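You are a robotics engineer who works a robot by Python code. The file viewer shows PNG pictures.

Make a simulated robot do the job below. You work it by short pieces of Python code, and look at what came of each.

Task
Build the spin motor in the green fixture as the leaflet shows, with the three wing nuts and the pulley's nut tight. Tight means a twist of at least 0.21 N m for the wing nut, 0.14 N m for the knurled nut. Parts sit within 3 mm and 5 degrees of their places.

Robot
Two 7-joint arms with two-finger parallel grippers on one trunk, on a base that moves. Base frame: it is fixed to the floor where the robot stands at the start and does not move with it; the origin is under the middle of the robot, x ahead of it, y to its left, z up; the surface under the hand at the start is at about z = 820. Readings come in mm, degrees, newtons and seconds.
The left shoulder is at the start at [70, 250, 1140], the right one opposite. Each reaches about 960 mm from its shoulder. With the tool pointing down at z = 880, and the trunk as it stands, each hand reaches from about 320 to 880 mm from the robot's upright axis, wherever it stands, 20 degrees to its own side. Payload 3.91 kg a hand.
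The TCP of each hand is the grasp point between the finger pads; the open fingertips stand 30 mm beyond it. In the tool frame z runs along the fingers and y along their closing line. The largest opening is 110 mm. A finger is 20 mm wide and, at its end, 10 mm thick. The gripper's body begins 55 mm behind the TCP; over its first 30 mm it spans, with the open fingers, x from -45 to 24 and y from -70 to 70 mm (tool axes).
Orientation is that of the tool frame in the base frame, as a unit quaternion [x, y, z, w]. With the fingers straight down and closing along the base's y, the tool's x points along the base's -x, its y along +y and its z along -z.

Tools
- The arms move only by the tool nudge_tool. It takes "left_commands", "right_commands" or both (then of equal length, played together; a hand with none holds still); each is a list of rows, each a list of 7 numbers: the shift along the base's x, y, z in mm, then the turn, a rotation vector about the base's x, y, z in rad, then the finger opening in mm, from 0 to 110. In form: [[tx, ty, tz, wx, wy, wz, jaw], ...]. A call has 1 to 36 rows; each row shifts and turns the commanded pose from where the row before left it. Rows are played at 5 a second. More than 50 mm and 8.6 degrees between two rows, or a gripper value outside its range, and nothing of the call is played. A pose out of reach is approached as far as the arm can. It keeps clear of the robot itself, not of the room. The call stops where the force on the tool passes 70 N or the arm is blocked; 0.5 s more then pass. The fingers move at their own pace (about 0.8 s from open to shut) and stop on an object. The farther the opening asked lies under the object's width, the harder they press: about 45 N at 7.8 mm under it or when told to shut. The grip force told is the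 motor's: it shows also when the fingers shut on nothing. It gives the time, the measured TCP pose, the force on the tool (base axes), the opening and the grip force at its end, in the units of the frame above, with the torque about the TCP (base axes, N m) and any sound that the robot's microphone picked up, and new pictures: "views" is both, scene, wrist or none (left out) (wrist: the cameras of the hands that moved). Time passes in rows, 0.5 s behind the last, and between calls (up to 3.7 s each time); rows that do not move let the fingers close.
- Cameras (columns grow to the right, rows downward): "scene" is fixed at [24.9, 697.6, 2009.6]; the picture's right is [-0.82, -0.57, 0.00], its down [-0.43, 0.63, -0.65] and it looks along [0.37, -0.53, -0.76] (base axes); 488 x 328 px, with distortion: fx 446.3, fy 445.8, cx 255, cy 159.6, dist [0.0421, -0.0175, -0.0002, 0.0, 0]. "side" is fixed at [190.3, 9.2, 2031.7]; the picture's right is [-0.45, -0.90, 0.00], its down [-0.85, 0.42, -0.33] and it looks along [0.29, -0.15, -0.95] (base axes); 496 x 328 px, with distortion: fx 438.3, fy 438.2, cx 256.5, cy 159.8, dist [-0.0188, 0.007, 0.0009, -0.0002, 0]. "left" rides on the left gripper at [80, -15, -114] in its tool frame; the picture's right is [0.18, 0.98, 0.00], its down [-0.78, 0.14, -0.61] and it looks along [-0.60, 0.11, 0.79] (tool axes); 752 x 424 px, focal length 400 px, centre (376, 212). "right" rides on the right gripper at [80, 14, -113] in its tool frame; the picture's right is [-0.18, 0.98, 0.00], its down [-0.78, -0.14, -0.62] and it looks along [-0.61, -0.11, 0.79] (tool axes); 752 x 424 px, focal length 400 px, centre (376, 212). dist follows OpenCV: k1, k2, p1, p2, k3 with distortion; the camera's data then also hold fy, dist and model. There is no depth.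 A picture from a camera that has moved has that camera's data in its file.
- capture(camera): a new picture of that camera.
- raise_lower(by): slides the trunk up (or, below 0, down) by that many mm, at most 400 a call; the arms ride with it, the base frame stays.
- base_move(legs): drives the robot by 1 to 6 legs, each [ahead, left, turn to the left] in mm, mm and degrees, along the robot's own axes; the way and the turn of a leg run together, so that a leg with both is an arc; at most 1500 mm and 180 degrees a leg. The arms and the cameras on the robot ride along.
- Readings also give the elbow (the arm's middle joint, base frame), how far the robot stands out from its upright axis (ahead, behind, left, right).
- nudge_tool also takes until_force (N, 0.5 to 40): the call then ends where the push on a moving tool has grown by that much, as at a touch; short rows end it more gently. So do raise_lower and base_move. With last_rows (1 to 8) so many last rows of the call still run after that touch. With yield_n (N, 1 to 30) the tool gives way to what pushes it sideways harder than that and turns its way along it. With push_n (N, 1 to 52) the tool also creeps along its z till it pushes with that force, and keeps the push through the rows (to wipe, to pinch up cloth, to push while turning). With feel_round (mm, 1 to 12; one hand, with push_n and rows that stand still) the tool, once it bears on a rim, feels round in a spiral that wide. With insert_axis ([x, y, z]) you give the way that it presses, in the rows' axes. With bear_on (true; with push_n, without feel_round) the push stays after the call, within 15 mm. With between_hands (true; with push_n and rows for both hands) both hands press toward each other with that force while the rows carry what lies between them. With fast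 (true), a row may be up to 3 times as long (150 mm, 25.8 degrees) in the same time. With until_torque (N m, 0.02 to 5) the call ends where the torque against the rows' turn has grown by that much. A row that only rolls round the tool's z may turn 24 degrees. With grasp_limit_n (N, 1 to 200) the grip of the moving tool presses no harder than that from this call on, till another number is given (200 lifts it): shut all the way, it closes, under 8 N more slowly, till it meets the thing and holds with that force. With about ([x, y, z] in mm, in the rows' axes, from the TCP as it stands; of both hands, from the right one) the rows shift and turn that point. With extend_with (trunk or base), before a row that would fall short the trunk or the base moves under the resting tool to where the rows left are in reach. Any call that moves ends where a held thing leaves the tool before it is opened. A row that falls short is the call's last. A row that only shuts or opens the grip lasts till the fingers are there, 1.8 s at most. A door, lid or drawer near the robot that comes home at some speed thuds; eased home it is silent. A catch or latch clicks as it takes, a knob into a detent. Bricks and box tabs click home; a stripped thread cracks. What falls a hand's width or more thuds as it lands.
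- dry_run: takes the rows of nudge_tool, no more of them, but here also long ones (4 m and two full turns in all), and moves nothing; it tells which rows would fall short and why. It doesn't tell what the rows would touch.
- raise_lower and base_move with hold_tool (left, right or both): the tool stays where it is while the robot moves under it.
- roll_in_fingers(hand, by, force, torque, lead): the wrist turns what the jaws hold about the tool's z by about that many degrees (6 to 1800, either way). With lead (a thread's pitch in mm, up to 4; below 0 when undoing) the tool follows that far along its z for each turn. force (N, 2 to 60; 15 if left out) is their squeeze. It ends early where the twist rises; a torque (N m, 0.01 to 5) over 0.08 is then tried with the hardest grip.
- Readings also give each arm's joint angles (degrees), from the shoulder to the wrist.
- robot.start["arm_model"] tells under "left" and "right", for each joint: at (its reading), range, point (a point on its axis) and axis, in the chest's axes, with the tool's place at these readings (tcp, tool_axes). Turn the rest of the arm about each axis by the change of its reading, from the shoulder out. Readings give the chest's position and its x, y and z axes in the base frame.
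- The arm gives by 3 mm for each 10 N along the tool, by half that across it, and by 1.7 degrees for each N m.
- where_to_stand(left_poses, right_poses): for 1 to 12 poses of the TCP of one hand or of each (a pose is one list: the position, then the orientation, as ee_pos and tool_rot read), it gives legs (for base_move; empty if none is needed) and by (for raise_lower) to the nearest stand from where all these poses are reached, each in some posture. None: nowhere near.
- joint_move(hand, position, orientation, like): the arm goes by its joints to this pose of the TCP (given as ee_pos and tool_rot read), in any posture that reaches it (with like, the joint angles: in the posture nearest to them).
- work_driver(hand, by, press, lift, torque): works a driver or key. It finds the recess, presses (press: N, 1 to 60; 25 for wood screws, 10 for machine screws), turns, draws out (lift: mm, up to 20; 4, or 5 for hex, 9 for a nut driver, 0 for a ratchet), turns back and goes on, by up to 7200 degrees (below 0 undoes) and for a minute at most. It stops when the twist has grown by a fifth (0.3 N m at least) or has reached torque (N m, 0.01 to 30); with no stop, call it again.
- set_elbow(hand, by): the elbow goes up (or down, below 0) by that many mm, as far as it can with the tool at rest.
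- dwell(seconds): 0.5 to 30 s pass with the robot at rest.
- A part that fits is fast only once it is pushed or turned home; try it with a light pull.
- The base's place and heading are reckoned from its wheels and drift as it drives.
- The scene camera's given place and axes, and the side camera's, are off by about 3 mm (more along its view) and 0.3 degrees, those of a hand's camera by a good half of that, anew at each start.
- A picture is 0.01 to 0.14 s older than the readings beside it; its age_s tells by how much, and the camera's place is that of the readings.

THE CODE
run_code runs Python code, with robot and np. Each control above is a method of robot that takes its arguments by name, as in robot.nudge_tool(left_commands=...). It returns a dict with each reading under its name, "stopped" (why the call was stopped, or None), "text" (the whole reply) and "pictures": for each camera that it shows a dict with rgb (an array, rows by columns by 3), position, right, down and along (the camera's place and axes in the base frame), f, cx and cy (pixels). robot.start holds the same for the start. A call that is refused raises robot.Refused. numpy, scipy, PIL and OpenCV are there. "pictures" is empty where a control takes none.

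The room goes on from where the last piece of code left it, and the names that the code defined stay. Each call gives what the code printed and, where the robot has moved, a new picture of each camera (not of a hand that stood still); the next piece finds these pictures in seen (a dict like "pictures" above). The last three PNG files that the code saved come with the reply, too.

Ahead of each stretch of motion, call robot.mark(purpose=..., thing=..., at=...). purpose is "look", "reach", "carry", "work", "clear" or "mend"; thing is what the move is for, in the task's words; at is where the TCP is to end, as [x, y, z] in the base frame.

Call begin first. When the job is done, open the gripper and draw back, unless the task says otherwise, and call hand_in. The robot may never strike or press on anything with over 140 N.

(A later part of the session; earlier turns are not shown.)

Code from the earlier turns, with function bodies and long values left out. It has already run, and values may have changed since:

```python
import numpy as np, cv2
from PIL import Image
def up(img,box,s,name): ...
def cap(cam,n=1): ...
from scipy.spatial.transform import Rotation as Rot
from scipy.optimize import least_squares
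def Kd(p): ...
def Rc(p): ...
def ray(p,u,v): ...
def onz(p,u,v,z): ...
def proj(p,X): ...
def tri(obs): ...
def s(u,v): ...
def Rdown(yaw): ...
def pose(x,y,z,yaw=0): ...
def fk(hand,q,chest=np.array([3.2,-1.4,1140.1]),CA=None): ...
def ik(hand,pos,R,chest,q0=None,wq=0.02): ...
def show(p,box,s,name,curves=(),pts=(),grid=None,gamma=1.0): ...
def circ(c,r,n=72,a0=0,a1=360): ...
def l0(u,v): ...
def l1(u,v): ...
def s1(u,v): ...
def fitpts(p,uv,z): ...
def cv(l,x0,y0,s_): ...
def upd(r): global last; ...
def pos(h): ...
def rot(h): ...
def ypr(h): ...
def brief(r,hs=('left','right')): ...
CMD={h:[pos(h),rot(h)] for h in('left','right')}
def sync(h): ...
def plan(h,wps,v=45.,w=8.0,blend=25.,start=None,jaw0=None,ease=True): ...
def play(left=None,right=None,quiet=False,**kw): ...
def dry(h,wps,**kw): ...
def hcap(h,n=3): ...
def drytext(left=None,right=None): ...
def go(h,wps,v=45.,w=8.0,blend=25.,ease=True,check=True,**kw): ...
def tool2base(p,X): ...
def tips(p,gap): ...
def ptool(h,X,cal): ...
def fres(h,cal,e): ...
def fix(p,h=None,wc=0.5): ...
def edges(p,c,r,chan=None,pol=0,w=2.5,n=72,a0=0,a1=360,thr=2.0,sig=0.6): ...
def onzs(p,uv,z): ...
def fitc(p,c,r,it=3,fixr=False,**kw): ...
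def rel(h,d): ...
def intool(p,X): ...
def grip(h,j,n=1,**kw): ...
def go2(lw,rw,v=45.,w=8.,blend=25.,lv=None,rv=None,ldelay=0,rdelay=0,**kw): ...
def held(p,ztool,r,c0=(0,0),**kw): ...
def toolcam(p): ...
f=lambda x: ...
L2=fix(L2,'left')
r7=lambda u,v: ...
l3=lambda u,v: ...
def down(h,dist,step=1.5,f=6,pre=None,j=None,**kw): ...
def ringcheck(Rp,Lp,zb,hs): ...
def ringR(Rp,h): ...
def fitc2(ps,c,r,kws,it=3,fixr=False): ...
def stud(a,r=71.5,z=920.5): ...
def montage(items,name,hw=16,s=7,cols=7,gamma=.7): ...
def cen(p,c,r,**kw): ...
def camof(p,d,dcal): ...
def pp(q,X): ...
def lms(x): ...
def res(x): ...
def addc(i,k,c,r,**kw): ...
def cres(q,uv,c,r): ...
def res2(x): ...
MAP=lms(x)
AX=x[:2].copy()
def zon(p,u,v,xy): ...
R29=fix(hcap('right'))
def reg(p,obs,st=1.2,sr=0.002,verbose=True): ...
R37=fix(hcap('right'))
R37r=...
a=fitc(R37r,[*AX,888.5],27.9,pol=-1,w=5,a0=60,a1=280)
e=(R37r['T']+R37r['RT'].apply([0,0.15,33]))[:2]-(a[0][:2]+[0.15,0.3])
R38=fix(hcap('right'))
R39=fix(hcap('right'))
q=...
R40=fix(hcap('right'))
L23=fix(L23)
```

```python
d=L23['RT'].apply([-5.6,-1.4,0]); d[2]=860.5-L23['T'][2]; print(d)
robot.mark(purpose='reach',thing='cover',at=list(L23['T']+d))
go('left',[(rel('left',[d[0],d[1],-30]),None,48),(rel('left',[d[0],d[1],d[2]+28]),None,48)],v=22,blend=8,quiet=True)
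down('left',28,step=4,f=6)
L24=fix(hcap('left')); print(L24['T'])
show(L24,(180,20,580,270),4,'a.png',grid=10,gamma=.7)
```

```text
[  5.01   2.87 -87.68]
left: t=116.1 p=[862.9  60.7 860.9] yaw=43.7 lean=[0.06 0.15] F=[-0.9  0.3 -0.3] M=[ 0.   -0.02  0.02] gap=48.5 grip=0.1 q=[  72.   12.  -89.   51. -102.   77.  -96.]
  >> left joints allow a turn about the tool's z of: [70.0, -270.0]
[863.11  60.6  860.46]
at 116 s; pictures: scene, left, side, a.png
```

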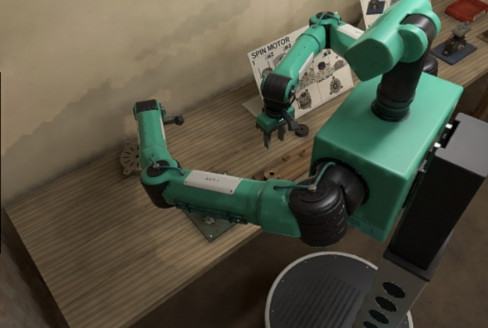

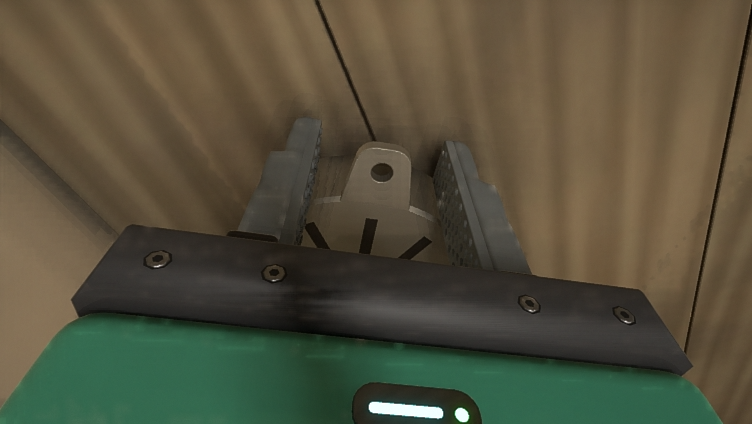

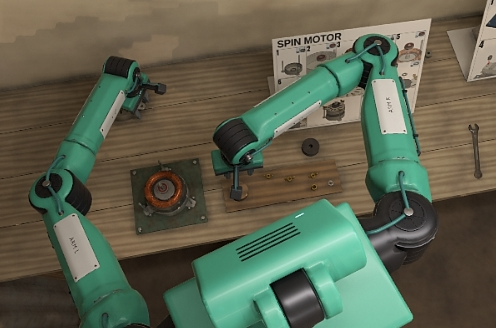

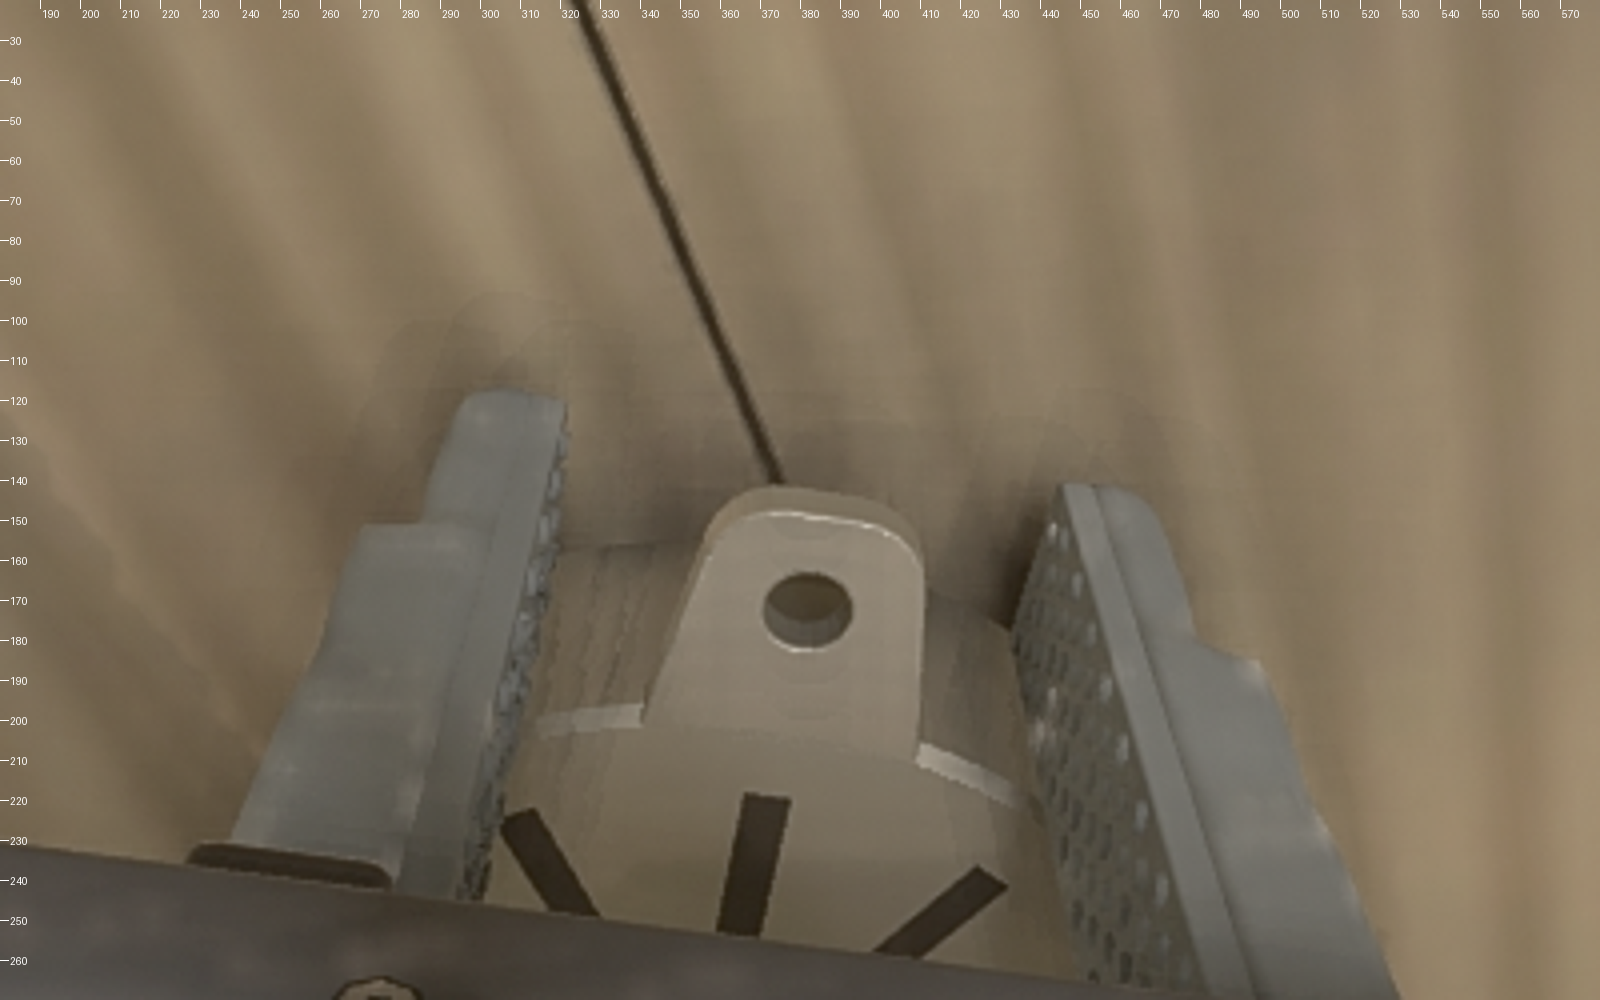

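```python
q=toolcam(L24)
def tz(q,uv,zt): return np.array([(onz(q,u,v,-zt)*[-1,1,-1]) for u,v in uv])
for zt in (8,9,10,11):
    print(zt,tz(q,cv([(808,611),(763,611),(853,611),(645,722),(918,762),(744,793),(792,799)],180,20,4),zt)[:,:2].round(1).tolist())
for zt in (38,40): print(zt,tz(q,cv([(565,552),(660,541),(930,592),(1010,628)],180,20,4),zt)[:,:2].round(1).tolist())
print(tri([(L23,376,93),(L24,382,172.8)]),tri([(L23,220+728/5,40+445/5),(L24,180+744/4,20+793/4)]))
```

```text
8 [[3.7, -0.2], [3.0, -4.2], [4.5, 3.8], [-11.3, -13.3], [-11.5, 13.6], [-18.3, -2.5], [-18.2, 2.3]]
9 [[3.1, -0.1], [2.4, -4.1], [3.8, 4.0], [-12.1, -13.2], [-12.2, 13.8], [-19.1, -2.4], [-19.0, 2.5]]
10 [[2.5, 0.1], [1.8, -4.0], [3.2, 4.1], [-12.8, -13.2], [-13.0, 14.1], [-19.9, -2.3], [-19.8, 2.6]]
11 [[1.9, 0.2], [1.1, -3.9], [2.6, 4.3], [-13.6, -13.2], [-13.7, 14.3], [-20.7, -2.2], [-20.6, 2.8]]
38 [[-12.1, -24.1], [-8.9, -14.0], [-10.0, 16.7], [-13.1, 26.8]]
40 [[-13.3, -24.2], [-10.0, -13.9], [-11.2, 17.1], [-14.3, 27.3]]
(array([859.42,  56.55, 855.22]), [0.19, 0.19]) (array([877.01,  70.49, 854.24]), [0.26, 0.26])
at 116 s; pictures: none, as the robot has not moved
```

```python
d=L24['RT'].apply([-0.7,0,0])
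play(left=[[d[0],d[1],0,0,0,0,40],[0,0,0,0,0,0,32]],quiet=True); grip('left',0)
L25=fix(hcap('left'))
robot.mark(purpose='carry',thing='cover',at=[644,77,922])
go('left',[(rel('left',[0,0,25]),None,0)],v=10)
L26=fix(hcap('left'))
a=show(L25,(300,110,470,270),5,None,grid=10,gamma=.7); b=show(L26,(300,110,470,270),5,None,grid=10,gamma=.7)
W=Image.new('RGB',(1700,800));W.paste(a,(0,0));W.paste(b,(850,0));W.save('a.png')
```

```text
left: t=117.7 p=[863.4  61.  861.3] yaw=43.7 lean=[-0.09  0.21] F=[-1.2 -0.1 -0.9] M=[ 0.04 -0.02  0.01] gap=26.7 grip=45.2 q=[  72.   12.  -89.   50. -102.   77.  -96.]
  >> left_mean force: [-0.29, -0.4, -0.21] | right_mean force: [0.11, -0.08, 0.06] | left joints allow a turn about the tool's z of: [70.0, -270.0]
left: t=118.9 p=[863.2  60.4 885. ] yaw=43.8 lean=[0.13 0.3 ] F=[ 1.1 -0.1 -2.1] M=[-0.13  0.13  0.01] gap=26.7 grip=45.2 q=[  74.   13.  -89.   54. -102.   79.  -95.]
  >> left joints allow a turn about the tool's z of: [70.0, -270.0]
at 119 s; pictures: scene, left, side, a.png
```

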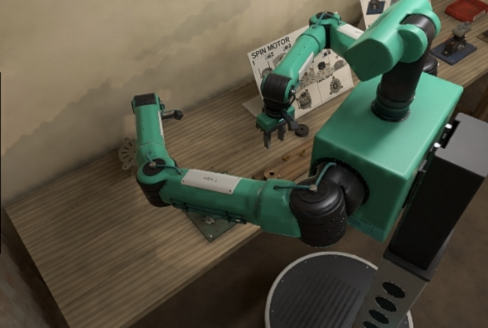

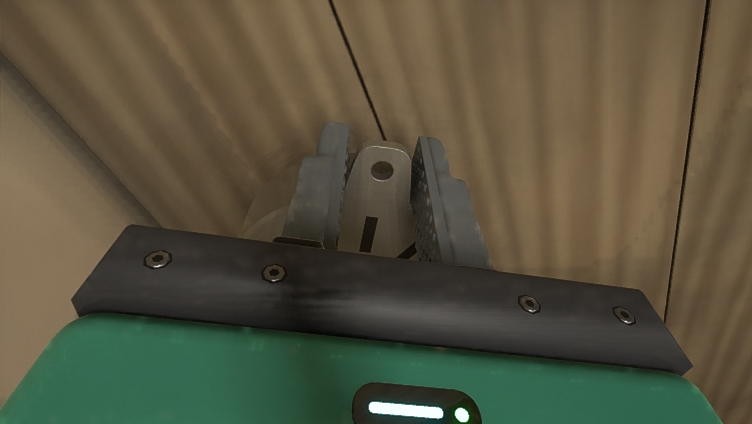

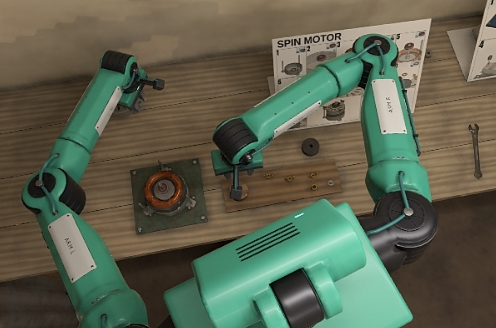

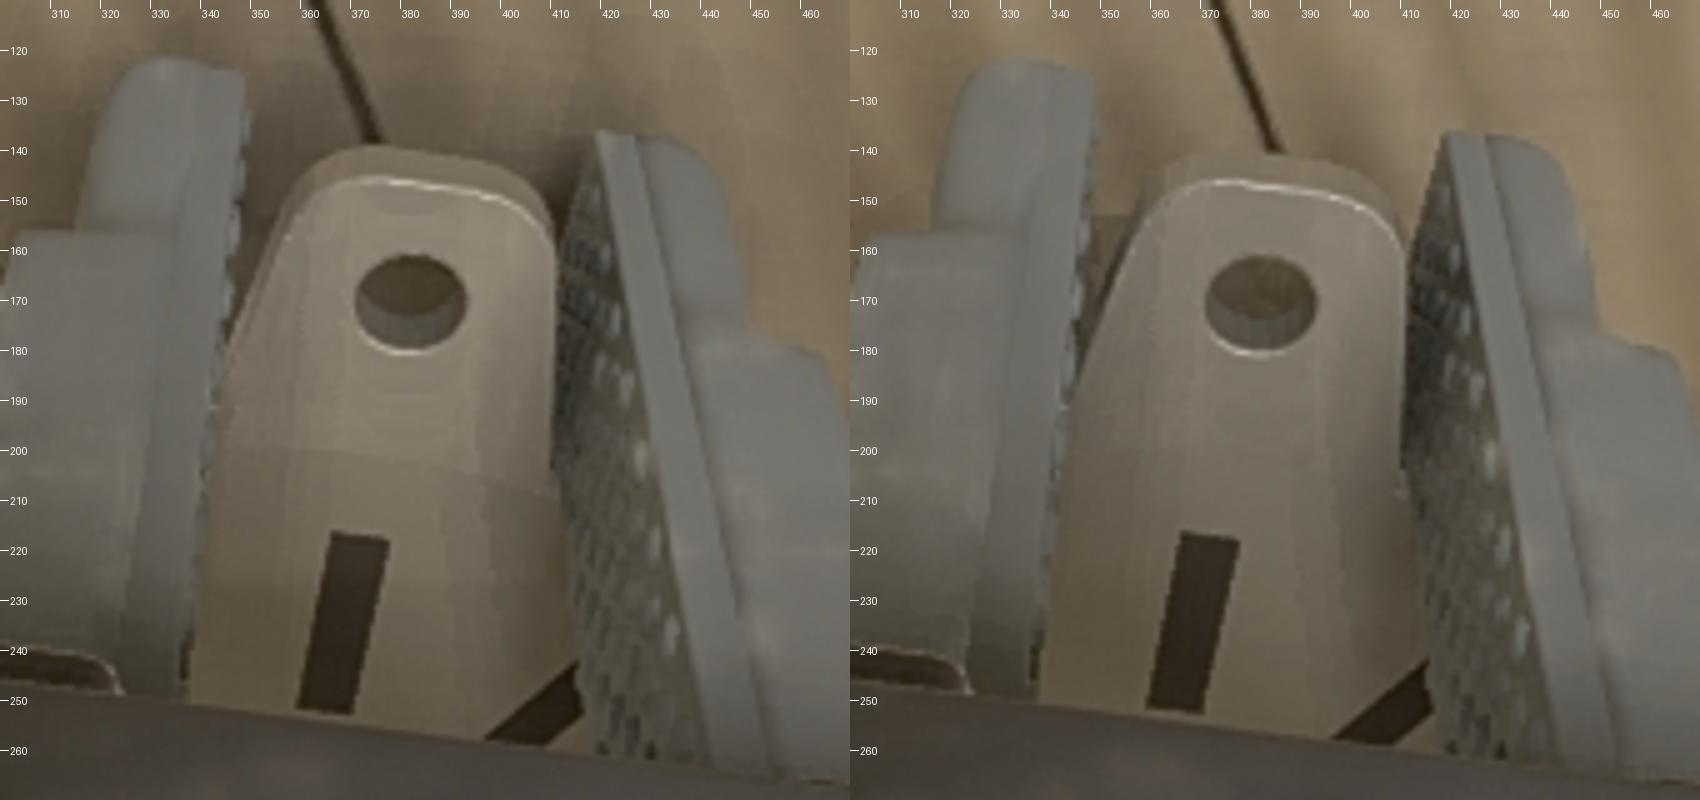

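```python
off=CMD['left'][0]-L26['T']; print(off)
tg=np.array([644.3,76.4])+off[:2]*0.7
go('left',[(rel('left',[-5,0,55]),None,0),((800,62,1008),Rdown(80),0),((tg[0],tg[1],1008),Rdown(164.3),0),((tg[0],tg[1],995),None,0),((tg[0],tg[1],969),None,0)],v=25,w=7,blend=12)
L27=fix(hcap('left')); R42=fix(hcap('right')); print(L27['T'])
show(L27,(180,0,580,270),4,'a.png',grid=10,gamma=.7,pts=[MAP['sF']])
show(R42,(520,0,752,260),5,'b.png',grid=10,gamma=.7,pts=[MAP['sF'],MAP['sR']])
```

```text
[0.64 0.3  1.64]
left: t=124.0 p=[644.4  77.3 968.6] yaw=163.9 lean=[-0.16  0.49] F=[ 0.1 -0.3 -2.3] M=[-0.03 -0.14  0.01] gap=26.7 grip=45.7 q=[  71.   34.  -82.  109. -106.   93.   58.]
  >> left joints allow a turn about the tool's z of: [230.0, -120.0]
[643.5   77.12 968.38]
at 124 s; pictures: scene, left, side, a.png, b.png
```

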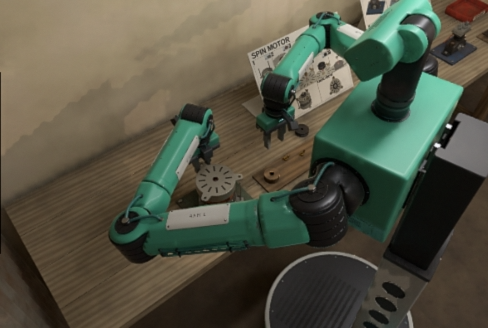

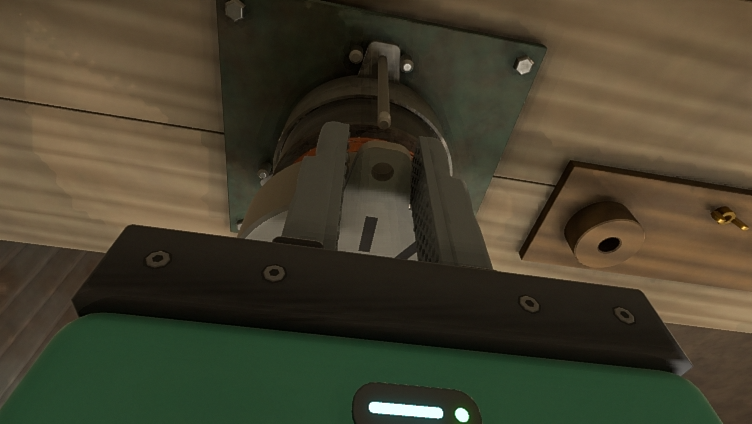

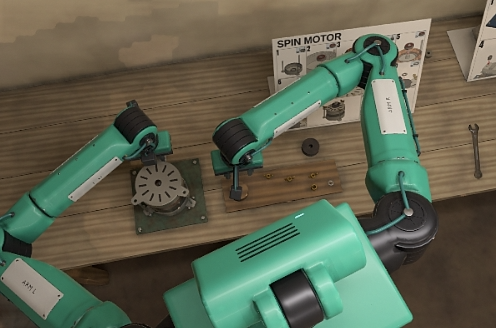

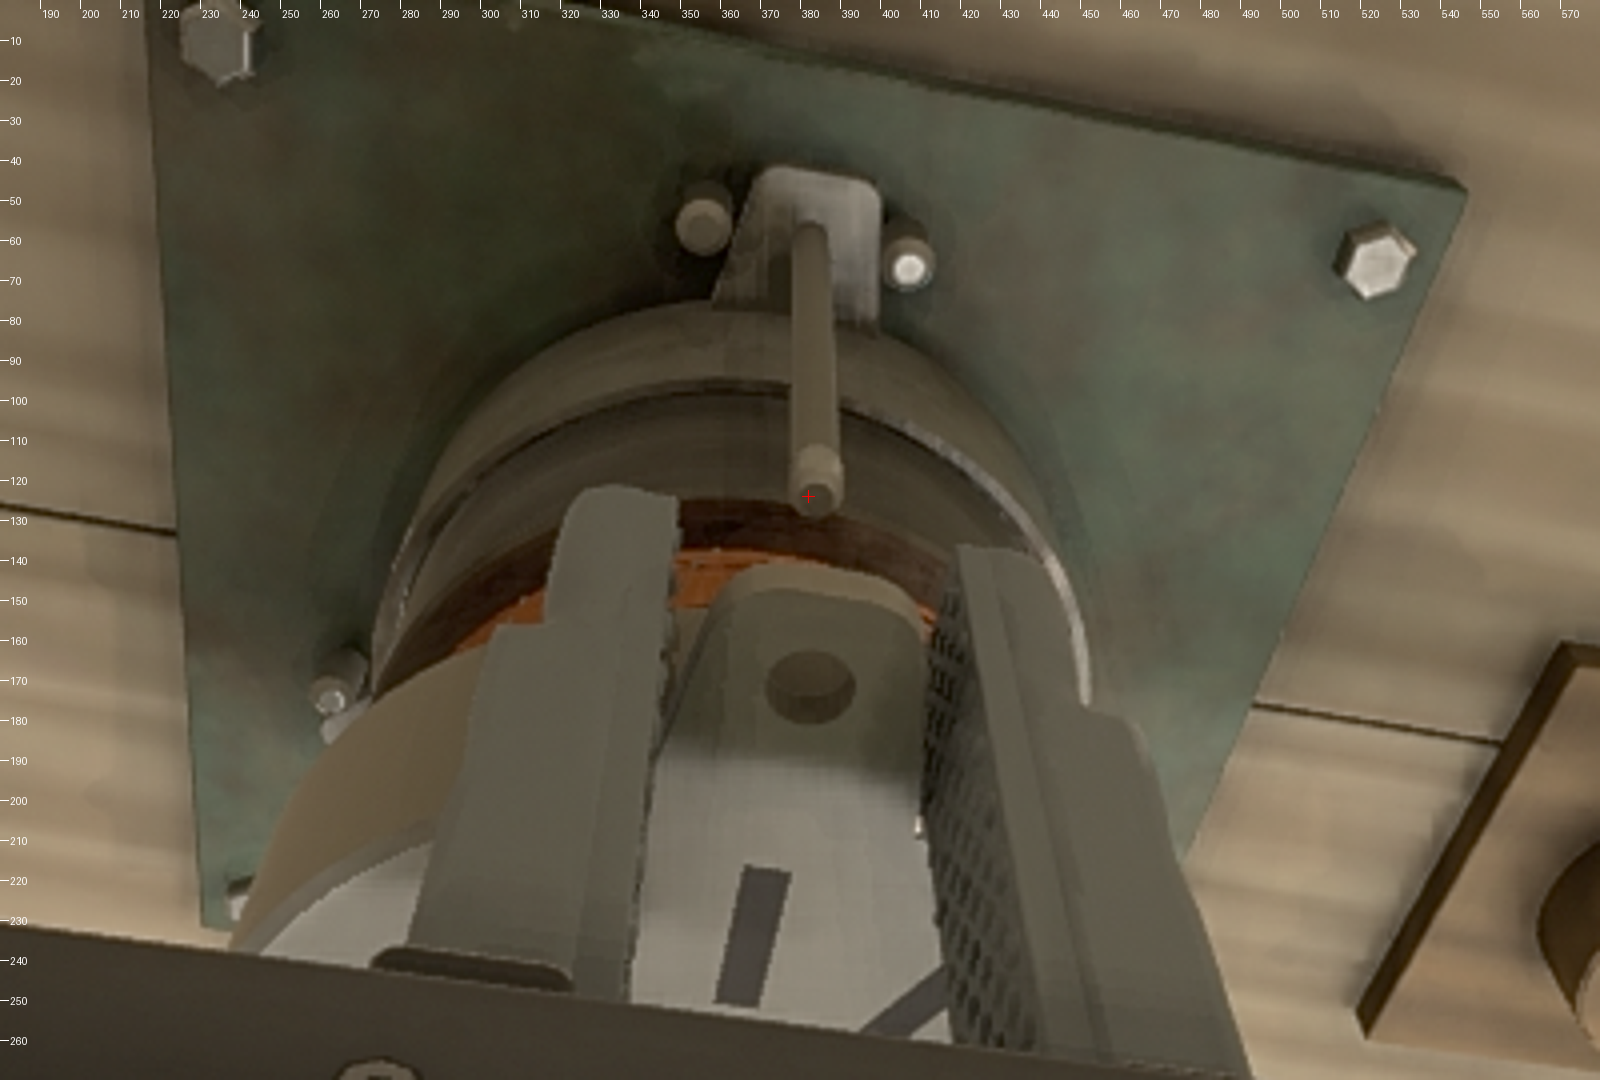

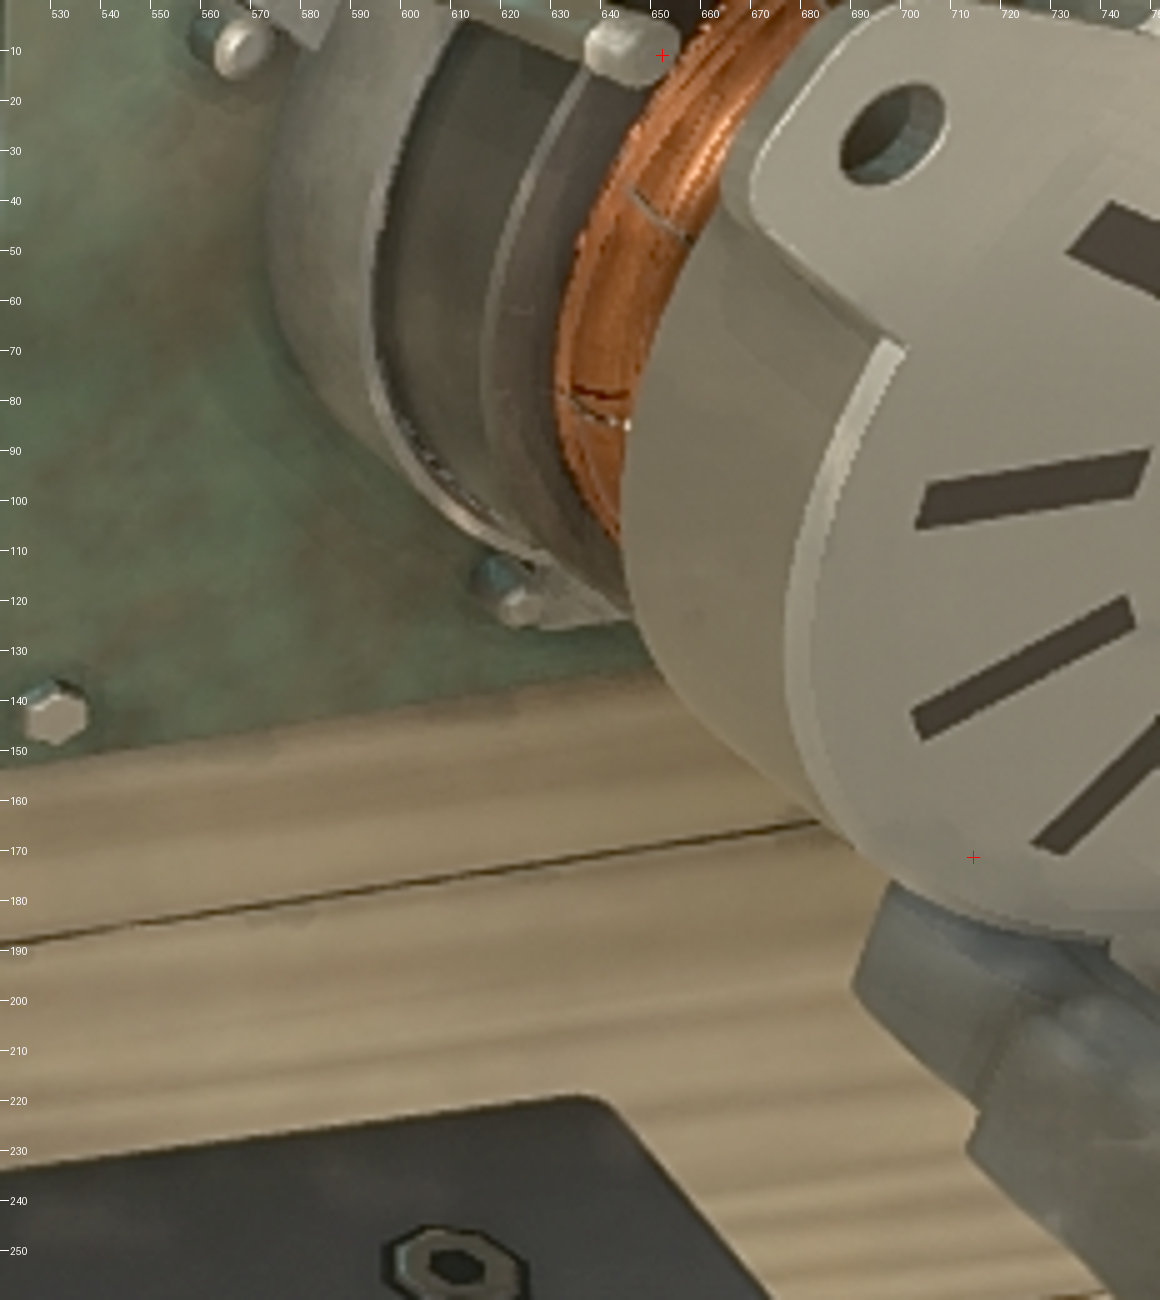

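```python
# cover model from the picture where it lay flat (L23): cover frame, x toward the gripped lug
zc=852.0
c0=onz(L23,356.8,197.6,zc); h0=onz(L23,376,93,zc); sc=71.9/np.linalg.norm(h0-c0); ex=(h0-c0)/np.linalg.norm(h0-c0); ey=np.array([-ex[1],ex[0],0])
def cf(u,v): d=(onz(L23,220+u/5,40+v/5,zc)-c0)*sc; return np.array([d@ex,d@ey])
for uv in [(728,445),(765,450),(701,591),(738,596),(930,520),(956,541),(822,629),(848,648),(1073,1044)]:
    p_=cf(*uv); print(p_.round(2),np.hypot(*p_).round(2),np.degrees(np.arctan2(p_[1],p_[0])).round(1))
print(sc)
L27r=reg(L27,[('sF',180+817/4,497/4),('bBR',180+1375/4,265/4),('bBL',180+215/4,45/4)])
R42r=reg(R42,[('sR',520+655/5,47/5),('bBR',520+55/5,718/5)])
```

```text
[49.65  2.16] 49.7 2.5
[49.77 -2.17] 49.82 -2.5
[29.83  2.3 ] 29.92 4.4
[29.92 -2.26] 30.01 -4.3
[ 44.21 -23.06] 49.86 -27.5
[ 41.99 -26.75] 49.79 -32.5
[ 27.09 -13.25] 30.16 -26.1
[ 24.94 -16.96] 30.16 -34.2
[-35.79 -62.48] 72.01 -119.8
1.0020944835050973
reg [0.34 0.75 0.03] [-0.41 -0.12  0.11] res [-3.   1.6  2.3 -2.6  3.5 -0.8]
reg [0.28 0.04 1.28] [-0.02  0.08 -0.13] res [ 0.9  0.4 -2.2 -0.7]
at 124 s; pictures: none, as the robot has not moved
```

```python
def slot(k,r,s_): a=np.radians(30*k); return np.array([r*np.cos(a)-s_*2.22*np.sin(a),r*np.sin(a)+s_*2.22*np.cos(a),0])
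def hole(a): return np.array([71.9*np.cos(np.radians(a)),71.9*np.sin(np.radians(a)),0])
def coverfit(obs,x0):
    def f(x):
        R=Rot.from_rotvec([x[3],x[4],0])*Rot.from_euler('z',x[5]); return np.concatenate([pp(p,x[:3]+R.apply(X))-[u,v] for p,X,u,v in obs])
    s_=least_squares(f,x0,x_scale=[1,1,1,.01,.01,.01]); x=s_.x
    R=Rot.from_rotvec([x[3],x[4],0])*Rot.from_euler('z',x[5])
    print('centre',x[:3],'tilt',np.degrees(x[3:5]),'yaw',np.degrees(x[5]).round(2),'res',s_.fun.round(1))
    for k,a in(('sF',0),('sL',120),('sR',240)): print(' ',k,x[:3]+R.apply(hole(a))-MAP[k])
    return x,R
L27s=reg(L27,[('sF',180+817/4,497/4)],sr=0.001); R42s=reg(R42,[('sR',520+655/5,47/5)],sr=0.001)
l=lambda X,u,v:(L27s,X,180+u/4,v/4); rr=lambda X,u,v:(R42s,X,520+u/5,v/5)
oL=[l(hole(0),811,687),l(slot(0,49.75,-1),744,865),l(slot(0,49.75,1),791,872),l(slot(0,29.9,-1),714,1002),l(slot(0,29.9,1),758,1008)]
oL=[l(hole(0),811,687),l(slot(0,49.75,1),744,865),l(slot(0,49.75,-1),791,872),l(slot(0,29.9,1),714,1002),l(slot(0,29.9,-1),758,1008)]
oR=[rr(hole(240),893,134),rr(slot(8,49.75,-1),1112,200),rr(slot(8,49.75,1),1066,251),rr(slot(9,49.75,-1),927,483),rr(slot(9,49.75,1),914,530),rr(slot(9,29.9,-1),1152,449),rr(slot(9,29.9,1),1134,497),
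 rr(slot(10,49.75,-1),910,711),rr(slot(10,49.75,1),923,742),rr(slot(10,29.9,-1),1127,594),rr(slot(10,29.9,1),1137,627),rr(slot(11,49.75,-1),1031,843),rr(slot(11,49.75,1),1062,856)]
x0=np.array([578,95,958,0,0,np.radians(-16)])
coverfit(oR,x0); CF=coverfit(oL+oR,x0)
```

```text
reg [ 0.15  0.96 -0.04] [ 0. -0.  0.] res [-0.1 -0. ]
reg [0.84 0.36 0.56] [ 0. -0. -0.] res [0.1 0.1]
centre [579.16  96.46 958.12] tilt [-0.25 -1.45] yaw -16.36 res [ 0.1 -0.  -0.6  0.3  0.1 -0.   0.2  0.4 -0.  -0.2  0.2  0.1  0.4 -0.5  0.1  0.1 -0.2 -0.2  0.   0.   0.  -0.2 -0.2  0.3 -0.1  0.1]
  sF [ 0.56  0.1  38.35]
  sL [ 1.28  0.75 35.78]
  sR [ 0.38  1.02 35.41]
centre [579.    96.71 958.72] tilt [ 0.92 -1.59] yaw -15.98 res [ 0.1 -1.   1.1 -0.3  0.3 -0.7  1.2  0.3  0.4  0.  -0.9  0.2 -0.8  0.3 -0.1  0.   0.   0.2 -0.1 -0.4  0.7 -0.   0.9 -0.7  0.3 -0.2  0.1 -0.5  0.7
 -0.1  0.8 -0.3  0.7  0.   0.9 -0.1]
  sF [ 0.54  0.79 38.72]
  sL [ 0.65  0.88 37.75]
  sR [ 0.57  0.95 34.87]
at 124 s; pictures: none, as the robot has not moved
```

```python
Rn=Rot.from_rotvec(np.radians([-0.1,1.5,0.15]))*CMD['left'][1]
go('left',[(rel('left',[-0.3,-0.9,-8]),Rn,0),(rel('left',[-0.3,-0.9,-28]),None,0)],v=7,blend=3)
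L28=fix(hcap('left')); R43=fix(hcap('right')); print(L28['T'])
show(L28,(280,60,480,270),6,'a.png',grid=10,gamma=.6,pts=[MAP['sF']])
show(R43,(600,0,752,200),7,'b.png',grid=10,gamma=.7,pts=[MAP['sF'],MAP['sR']])
```

```text
left: t=125.5 p=[646.2  75.7 938.8] yaw=164.0 lean=[-1.98 -0.07] F=[ 0.9  0.4 -4.5] M=[-0.04 -0.2   0.01] gap=26.7 grip=45.1 q=[  68.   34.  -83.  107. -107.   91.   56.]
  >> left joints allow a turn about the tool's z of: [230.0, -130.0]
[644.45  75.76 939.54]
at 126 s; pictures: scene, left, side, a.png, b.png
```

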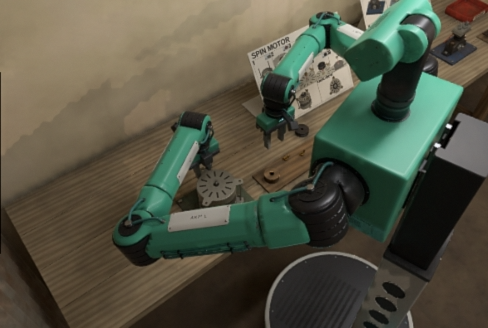

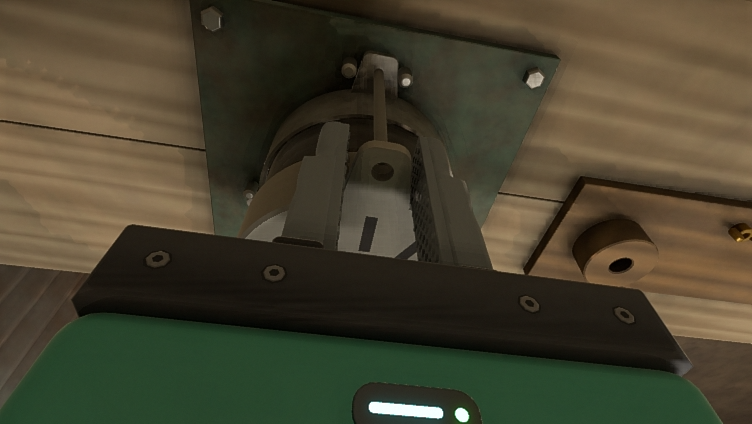

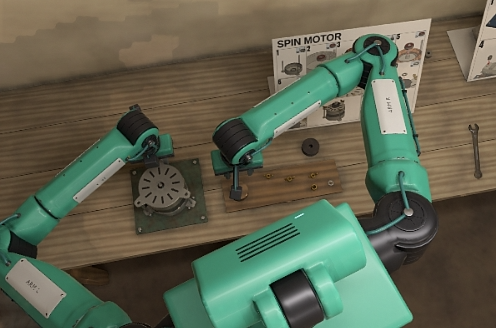

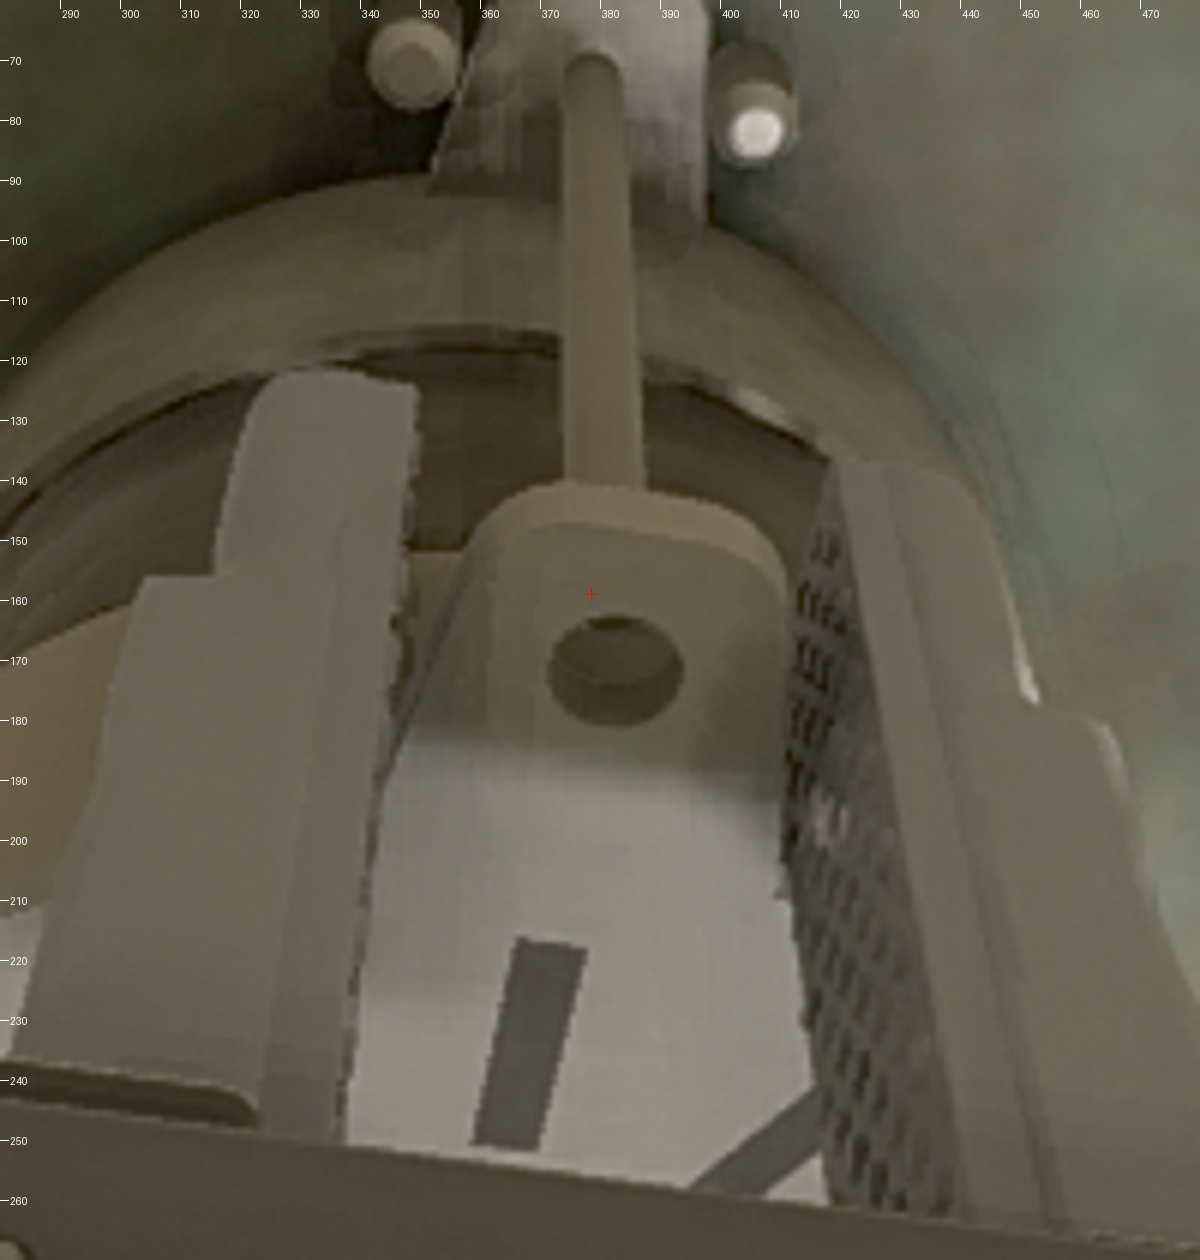

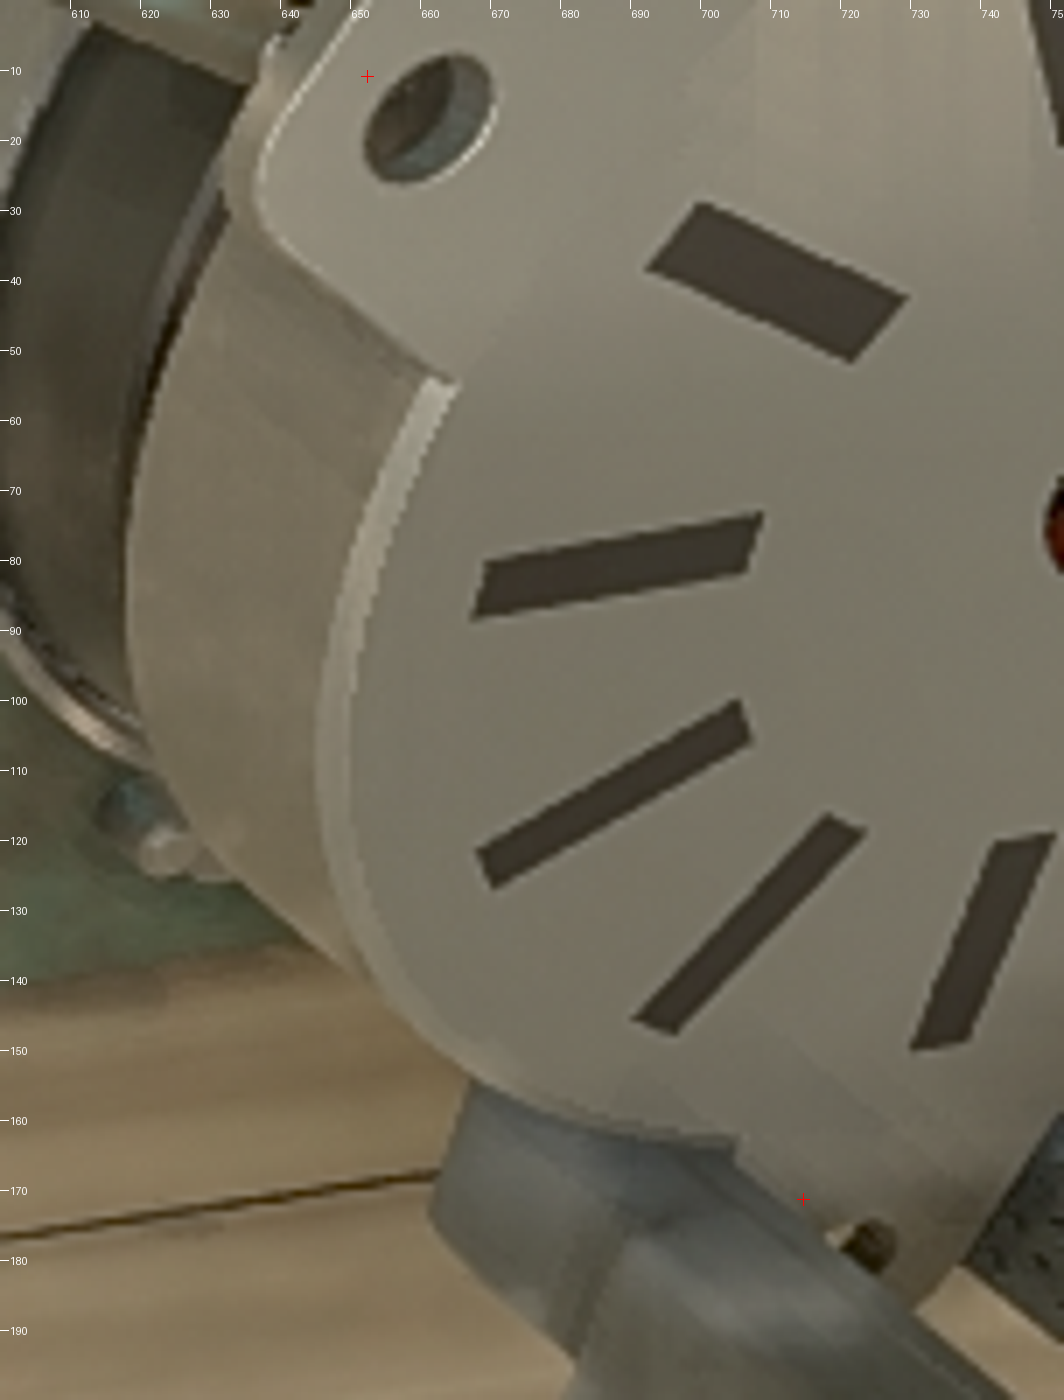

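```python
rr=lambda X,u,v:(R42s,X,600+u/7,v/7-0.5)
oR=[rr(hole(240),430,119),rr(slot(8,49.75,-1),698,202),rr(slot(8,49.75,1),645,268),rr(slot(8,29.9,-1),908,297),rr(slot(8,29.9,1),852,362),rr(slot(9,49.75,-1),486,562),rr(slot(9,49.75,1),471,620),rr(slot(9,29.9,-1),764,512),rr(slot(9,29.9,1),745,572),
 rr(slot(10,49.75,-1),475,850),rr(slot(10,49.75,1),493,890),rr(slot(10,29.9,-1),738,699),rr(slot(10,29.9,1),752,742),rr(slot(11,49.75,-1),632,1019),rr(slot(11,49.75,1),675,1035),rr(slot(0,49.75,-1),910,1051),rr(slot(0,29.9,1),1055,833)]
x,Rcv=coverfit(oR,np.array([578,95,931,0,0,np.radians(-16)]))
q=toolcam(L28)
print('stud line vs hole (left cam):',proj(L28,MAP['sF']+[0,0,-22]),'seen at',(280+605/6,60+480/6))
```

```text
centre [579.95  95.26 930.19] tilt [-0.64  0.24] yaw -16.16 res [-0.4  0.2 -0.2  0.   0.2 -0.4 -0.2  0.6  0.4 -0.1  0.1  0.   0.1 -0.2  0.   0.3  0.  -0.1  0.2  0.2 -0.1 -0.1  0.3 -0.1  0.3 -0.4  0.1  0.2 -0.4
  0.1 -0.2  0.2 -0.1 -0.3]
  sF [ 1.45 -0.87  8.51]
  sL [ 1.83 -0.51  7.88]
  sR [ 1.33 -0.35  9.35]
stud line vs hole (left cam): [[377.97 131.14]] seen at (380.8333333333333, 140.0)
at 126 s; pictures: none, as the robot has not moved
```

```python
down('left',24,step=1.5,pre=[-1.1,0.45,0],f=5)
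L29=fix(hcap('left')); R44=fix(hcap('right')); print(L29['T'])
show(L29,(230,60,500,270),5,'a.png',grid=10,gamma=.6)
show(R44,(570,0,752,200),7,'b.png',grid=10,gamma=.7)
```

```text
left: t=129.0 p=[642.6  77.5 924.1] yaw=164.0 lean=[-1.85  0.03] F=[ 1.2 -0.6 -2. ] M=[-0.03 -0.22  0.02] gap=26.5 grip=44.7 q=[  67.   34.  -84.  106. -108.   89.   56.]
  >> left joints allow a turn about the tool's z of: [230.0, -120.0] | stopped in row 15 (left hand): the force on the tool changed by as much as was asked; the commanded pose now lies on the row's line, as far along as the tool got
  STOPPED: stopped in row 15 (left hand): the force on the tool changed by as much as was asked; the commanded pose now lies on the row's line, as far along as the tool got
[642.33  76.77 923.58]
at 129 s; pictures: scene, left, side, a.png, b.png
```

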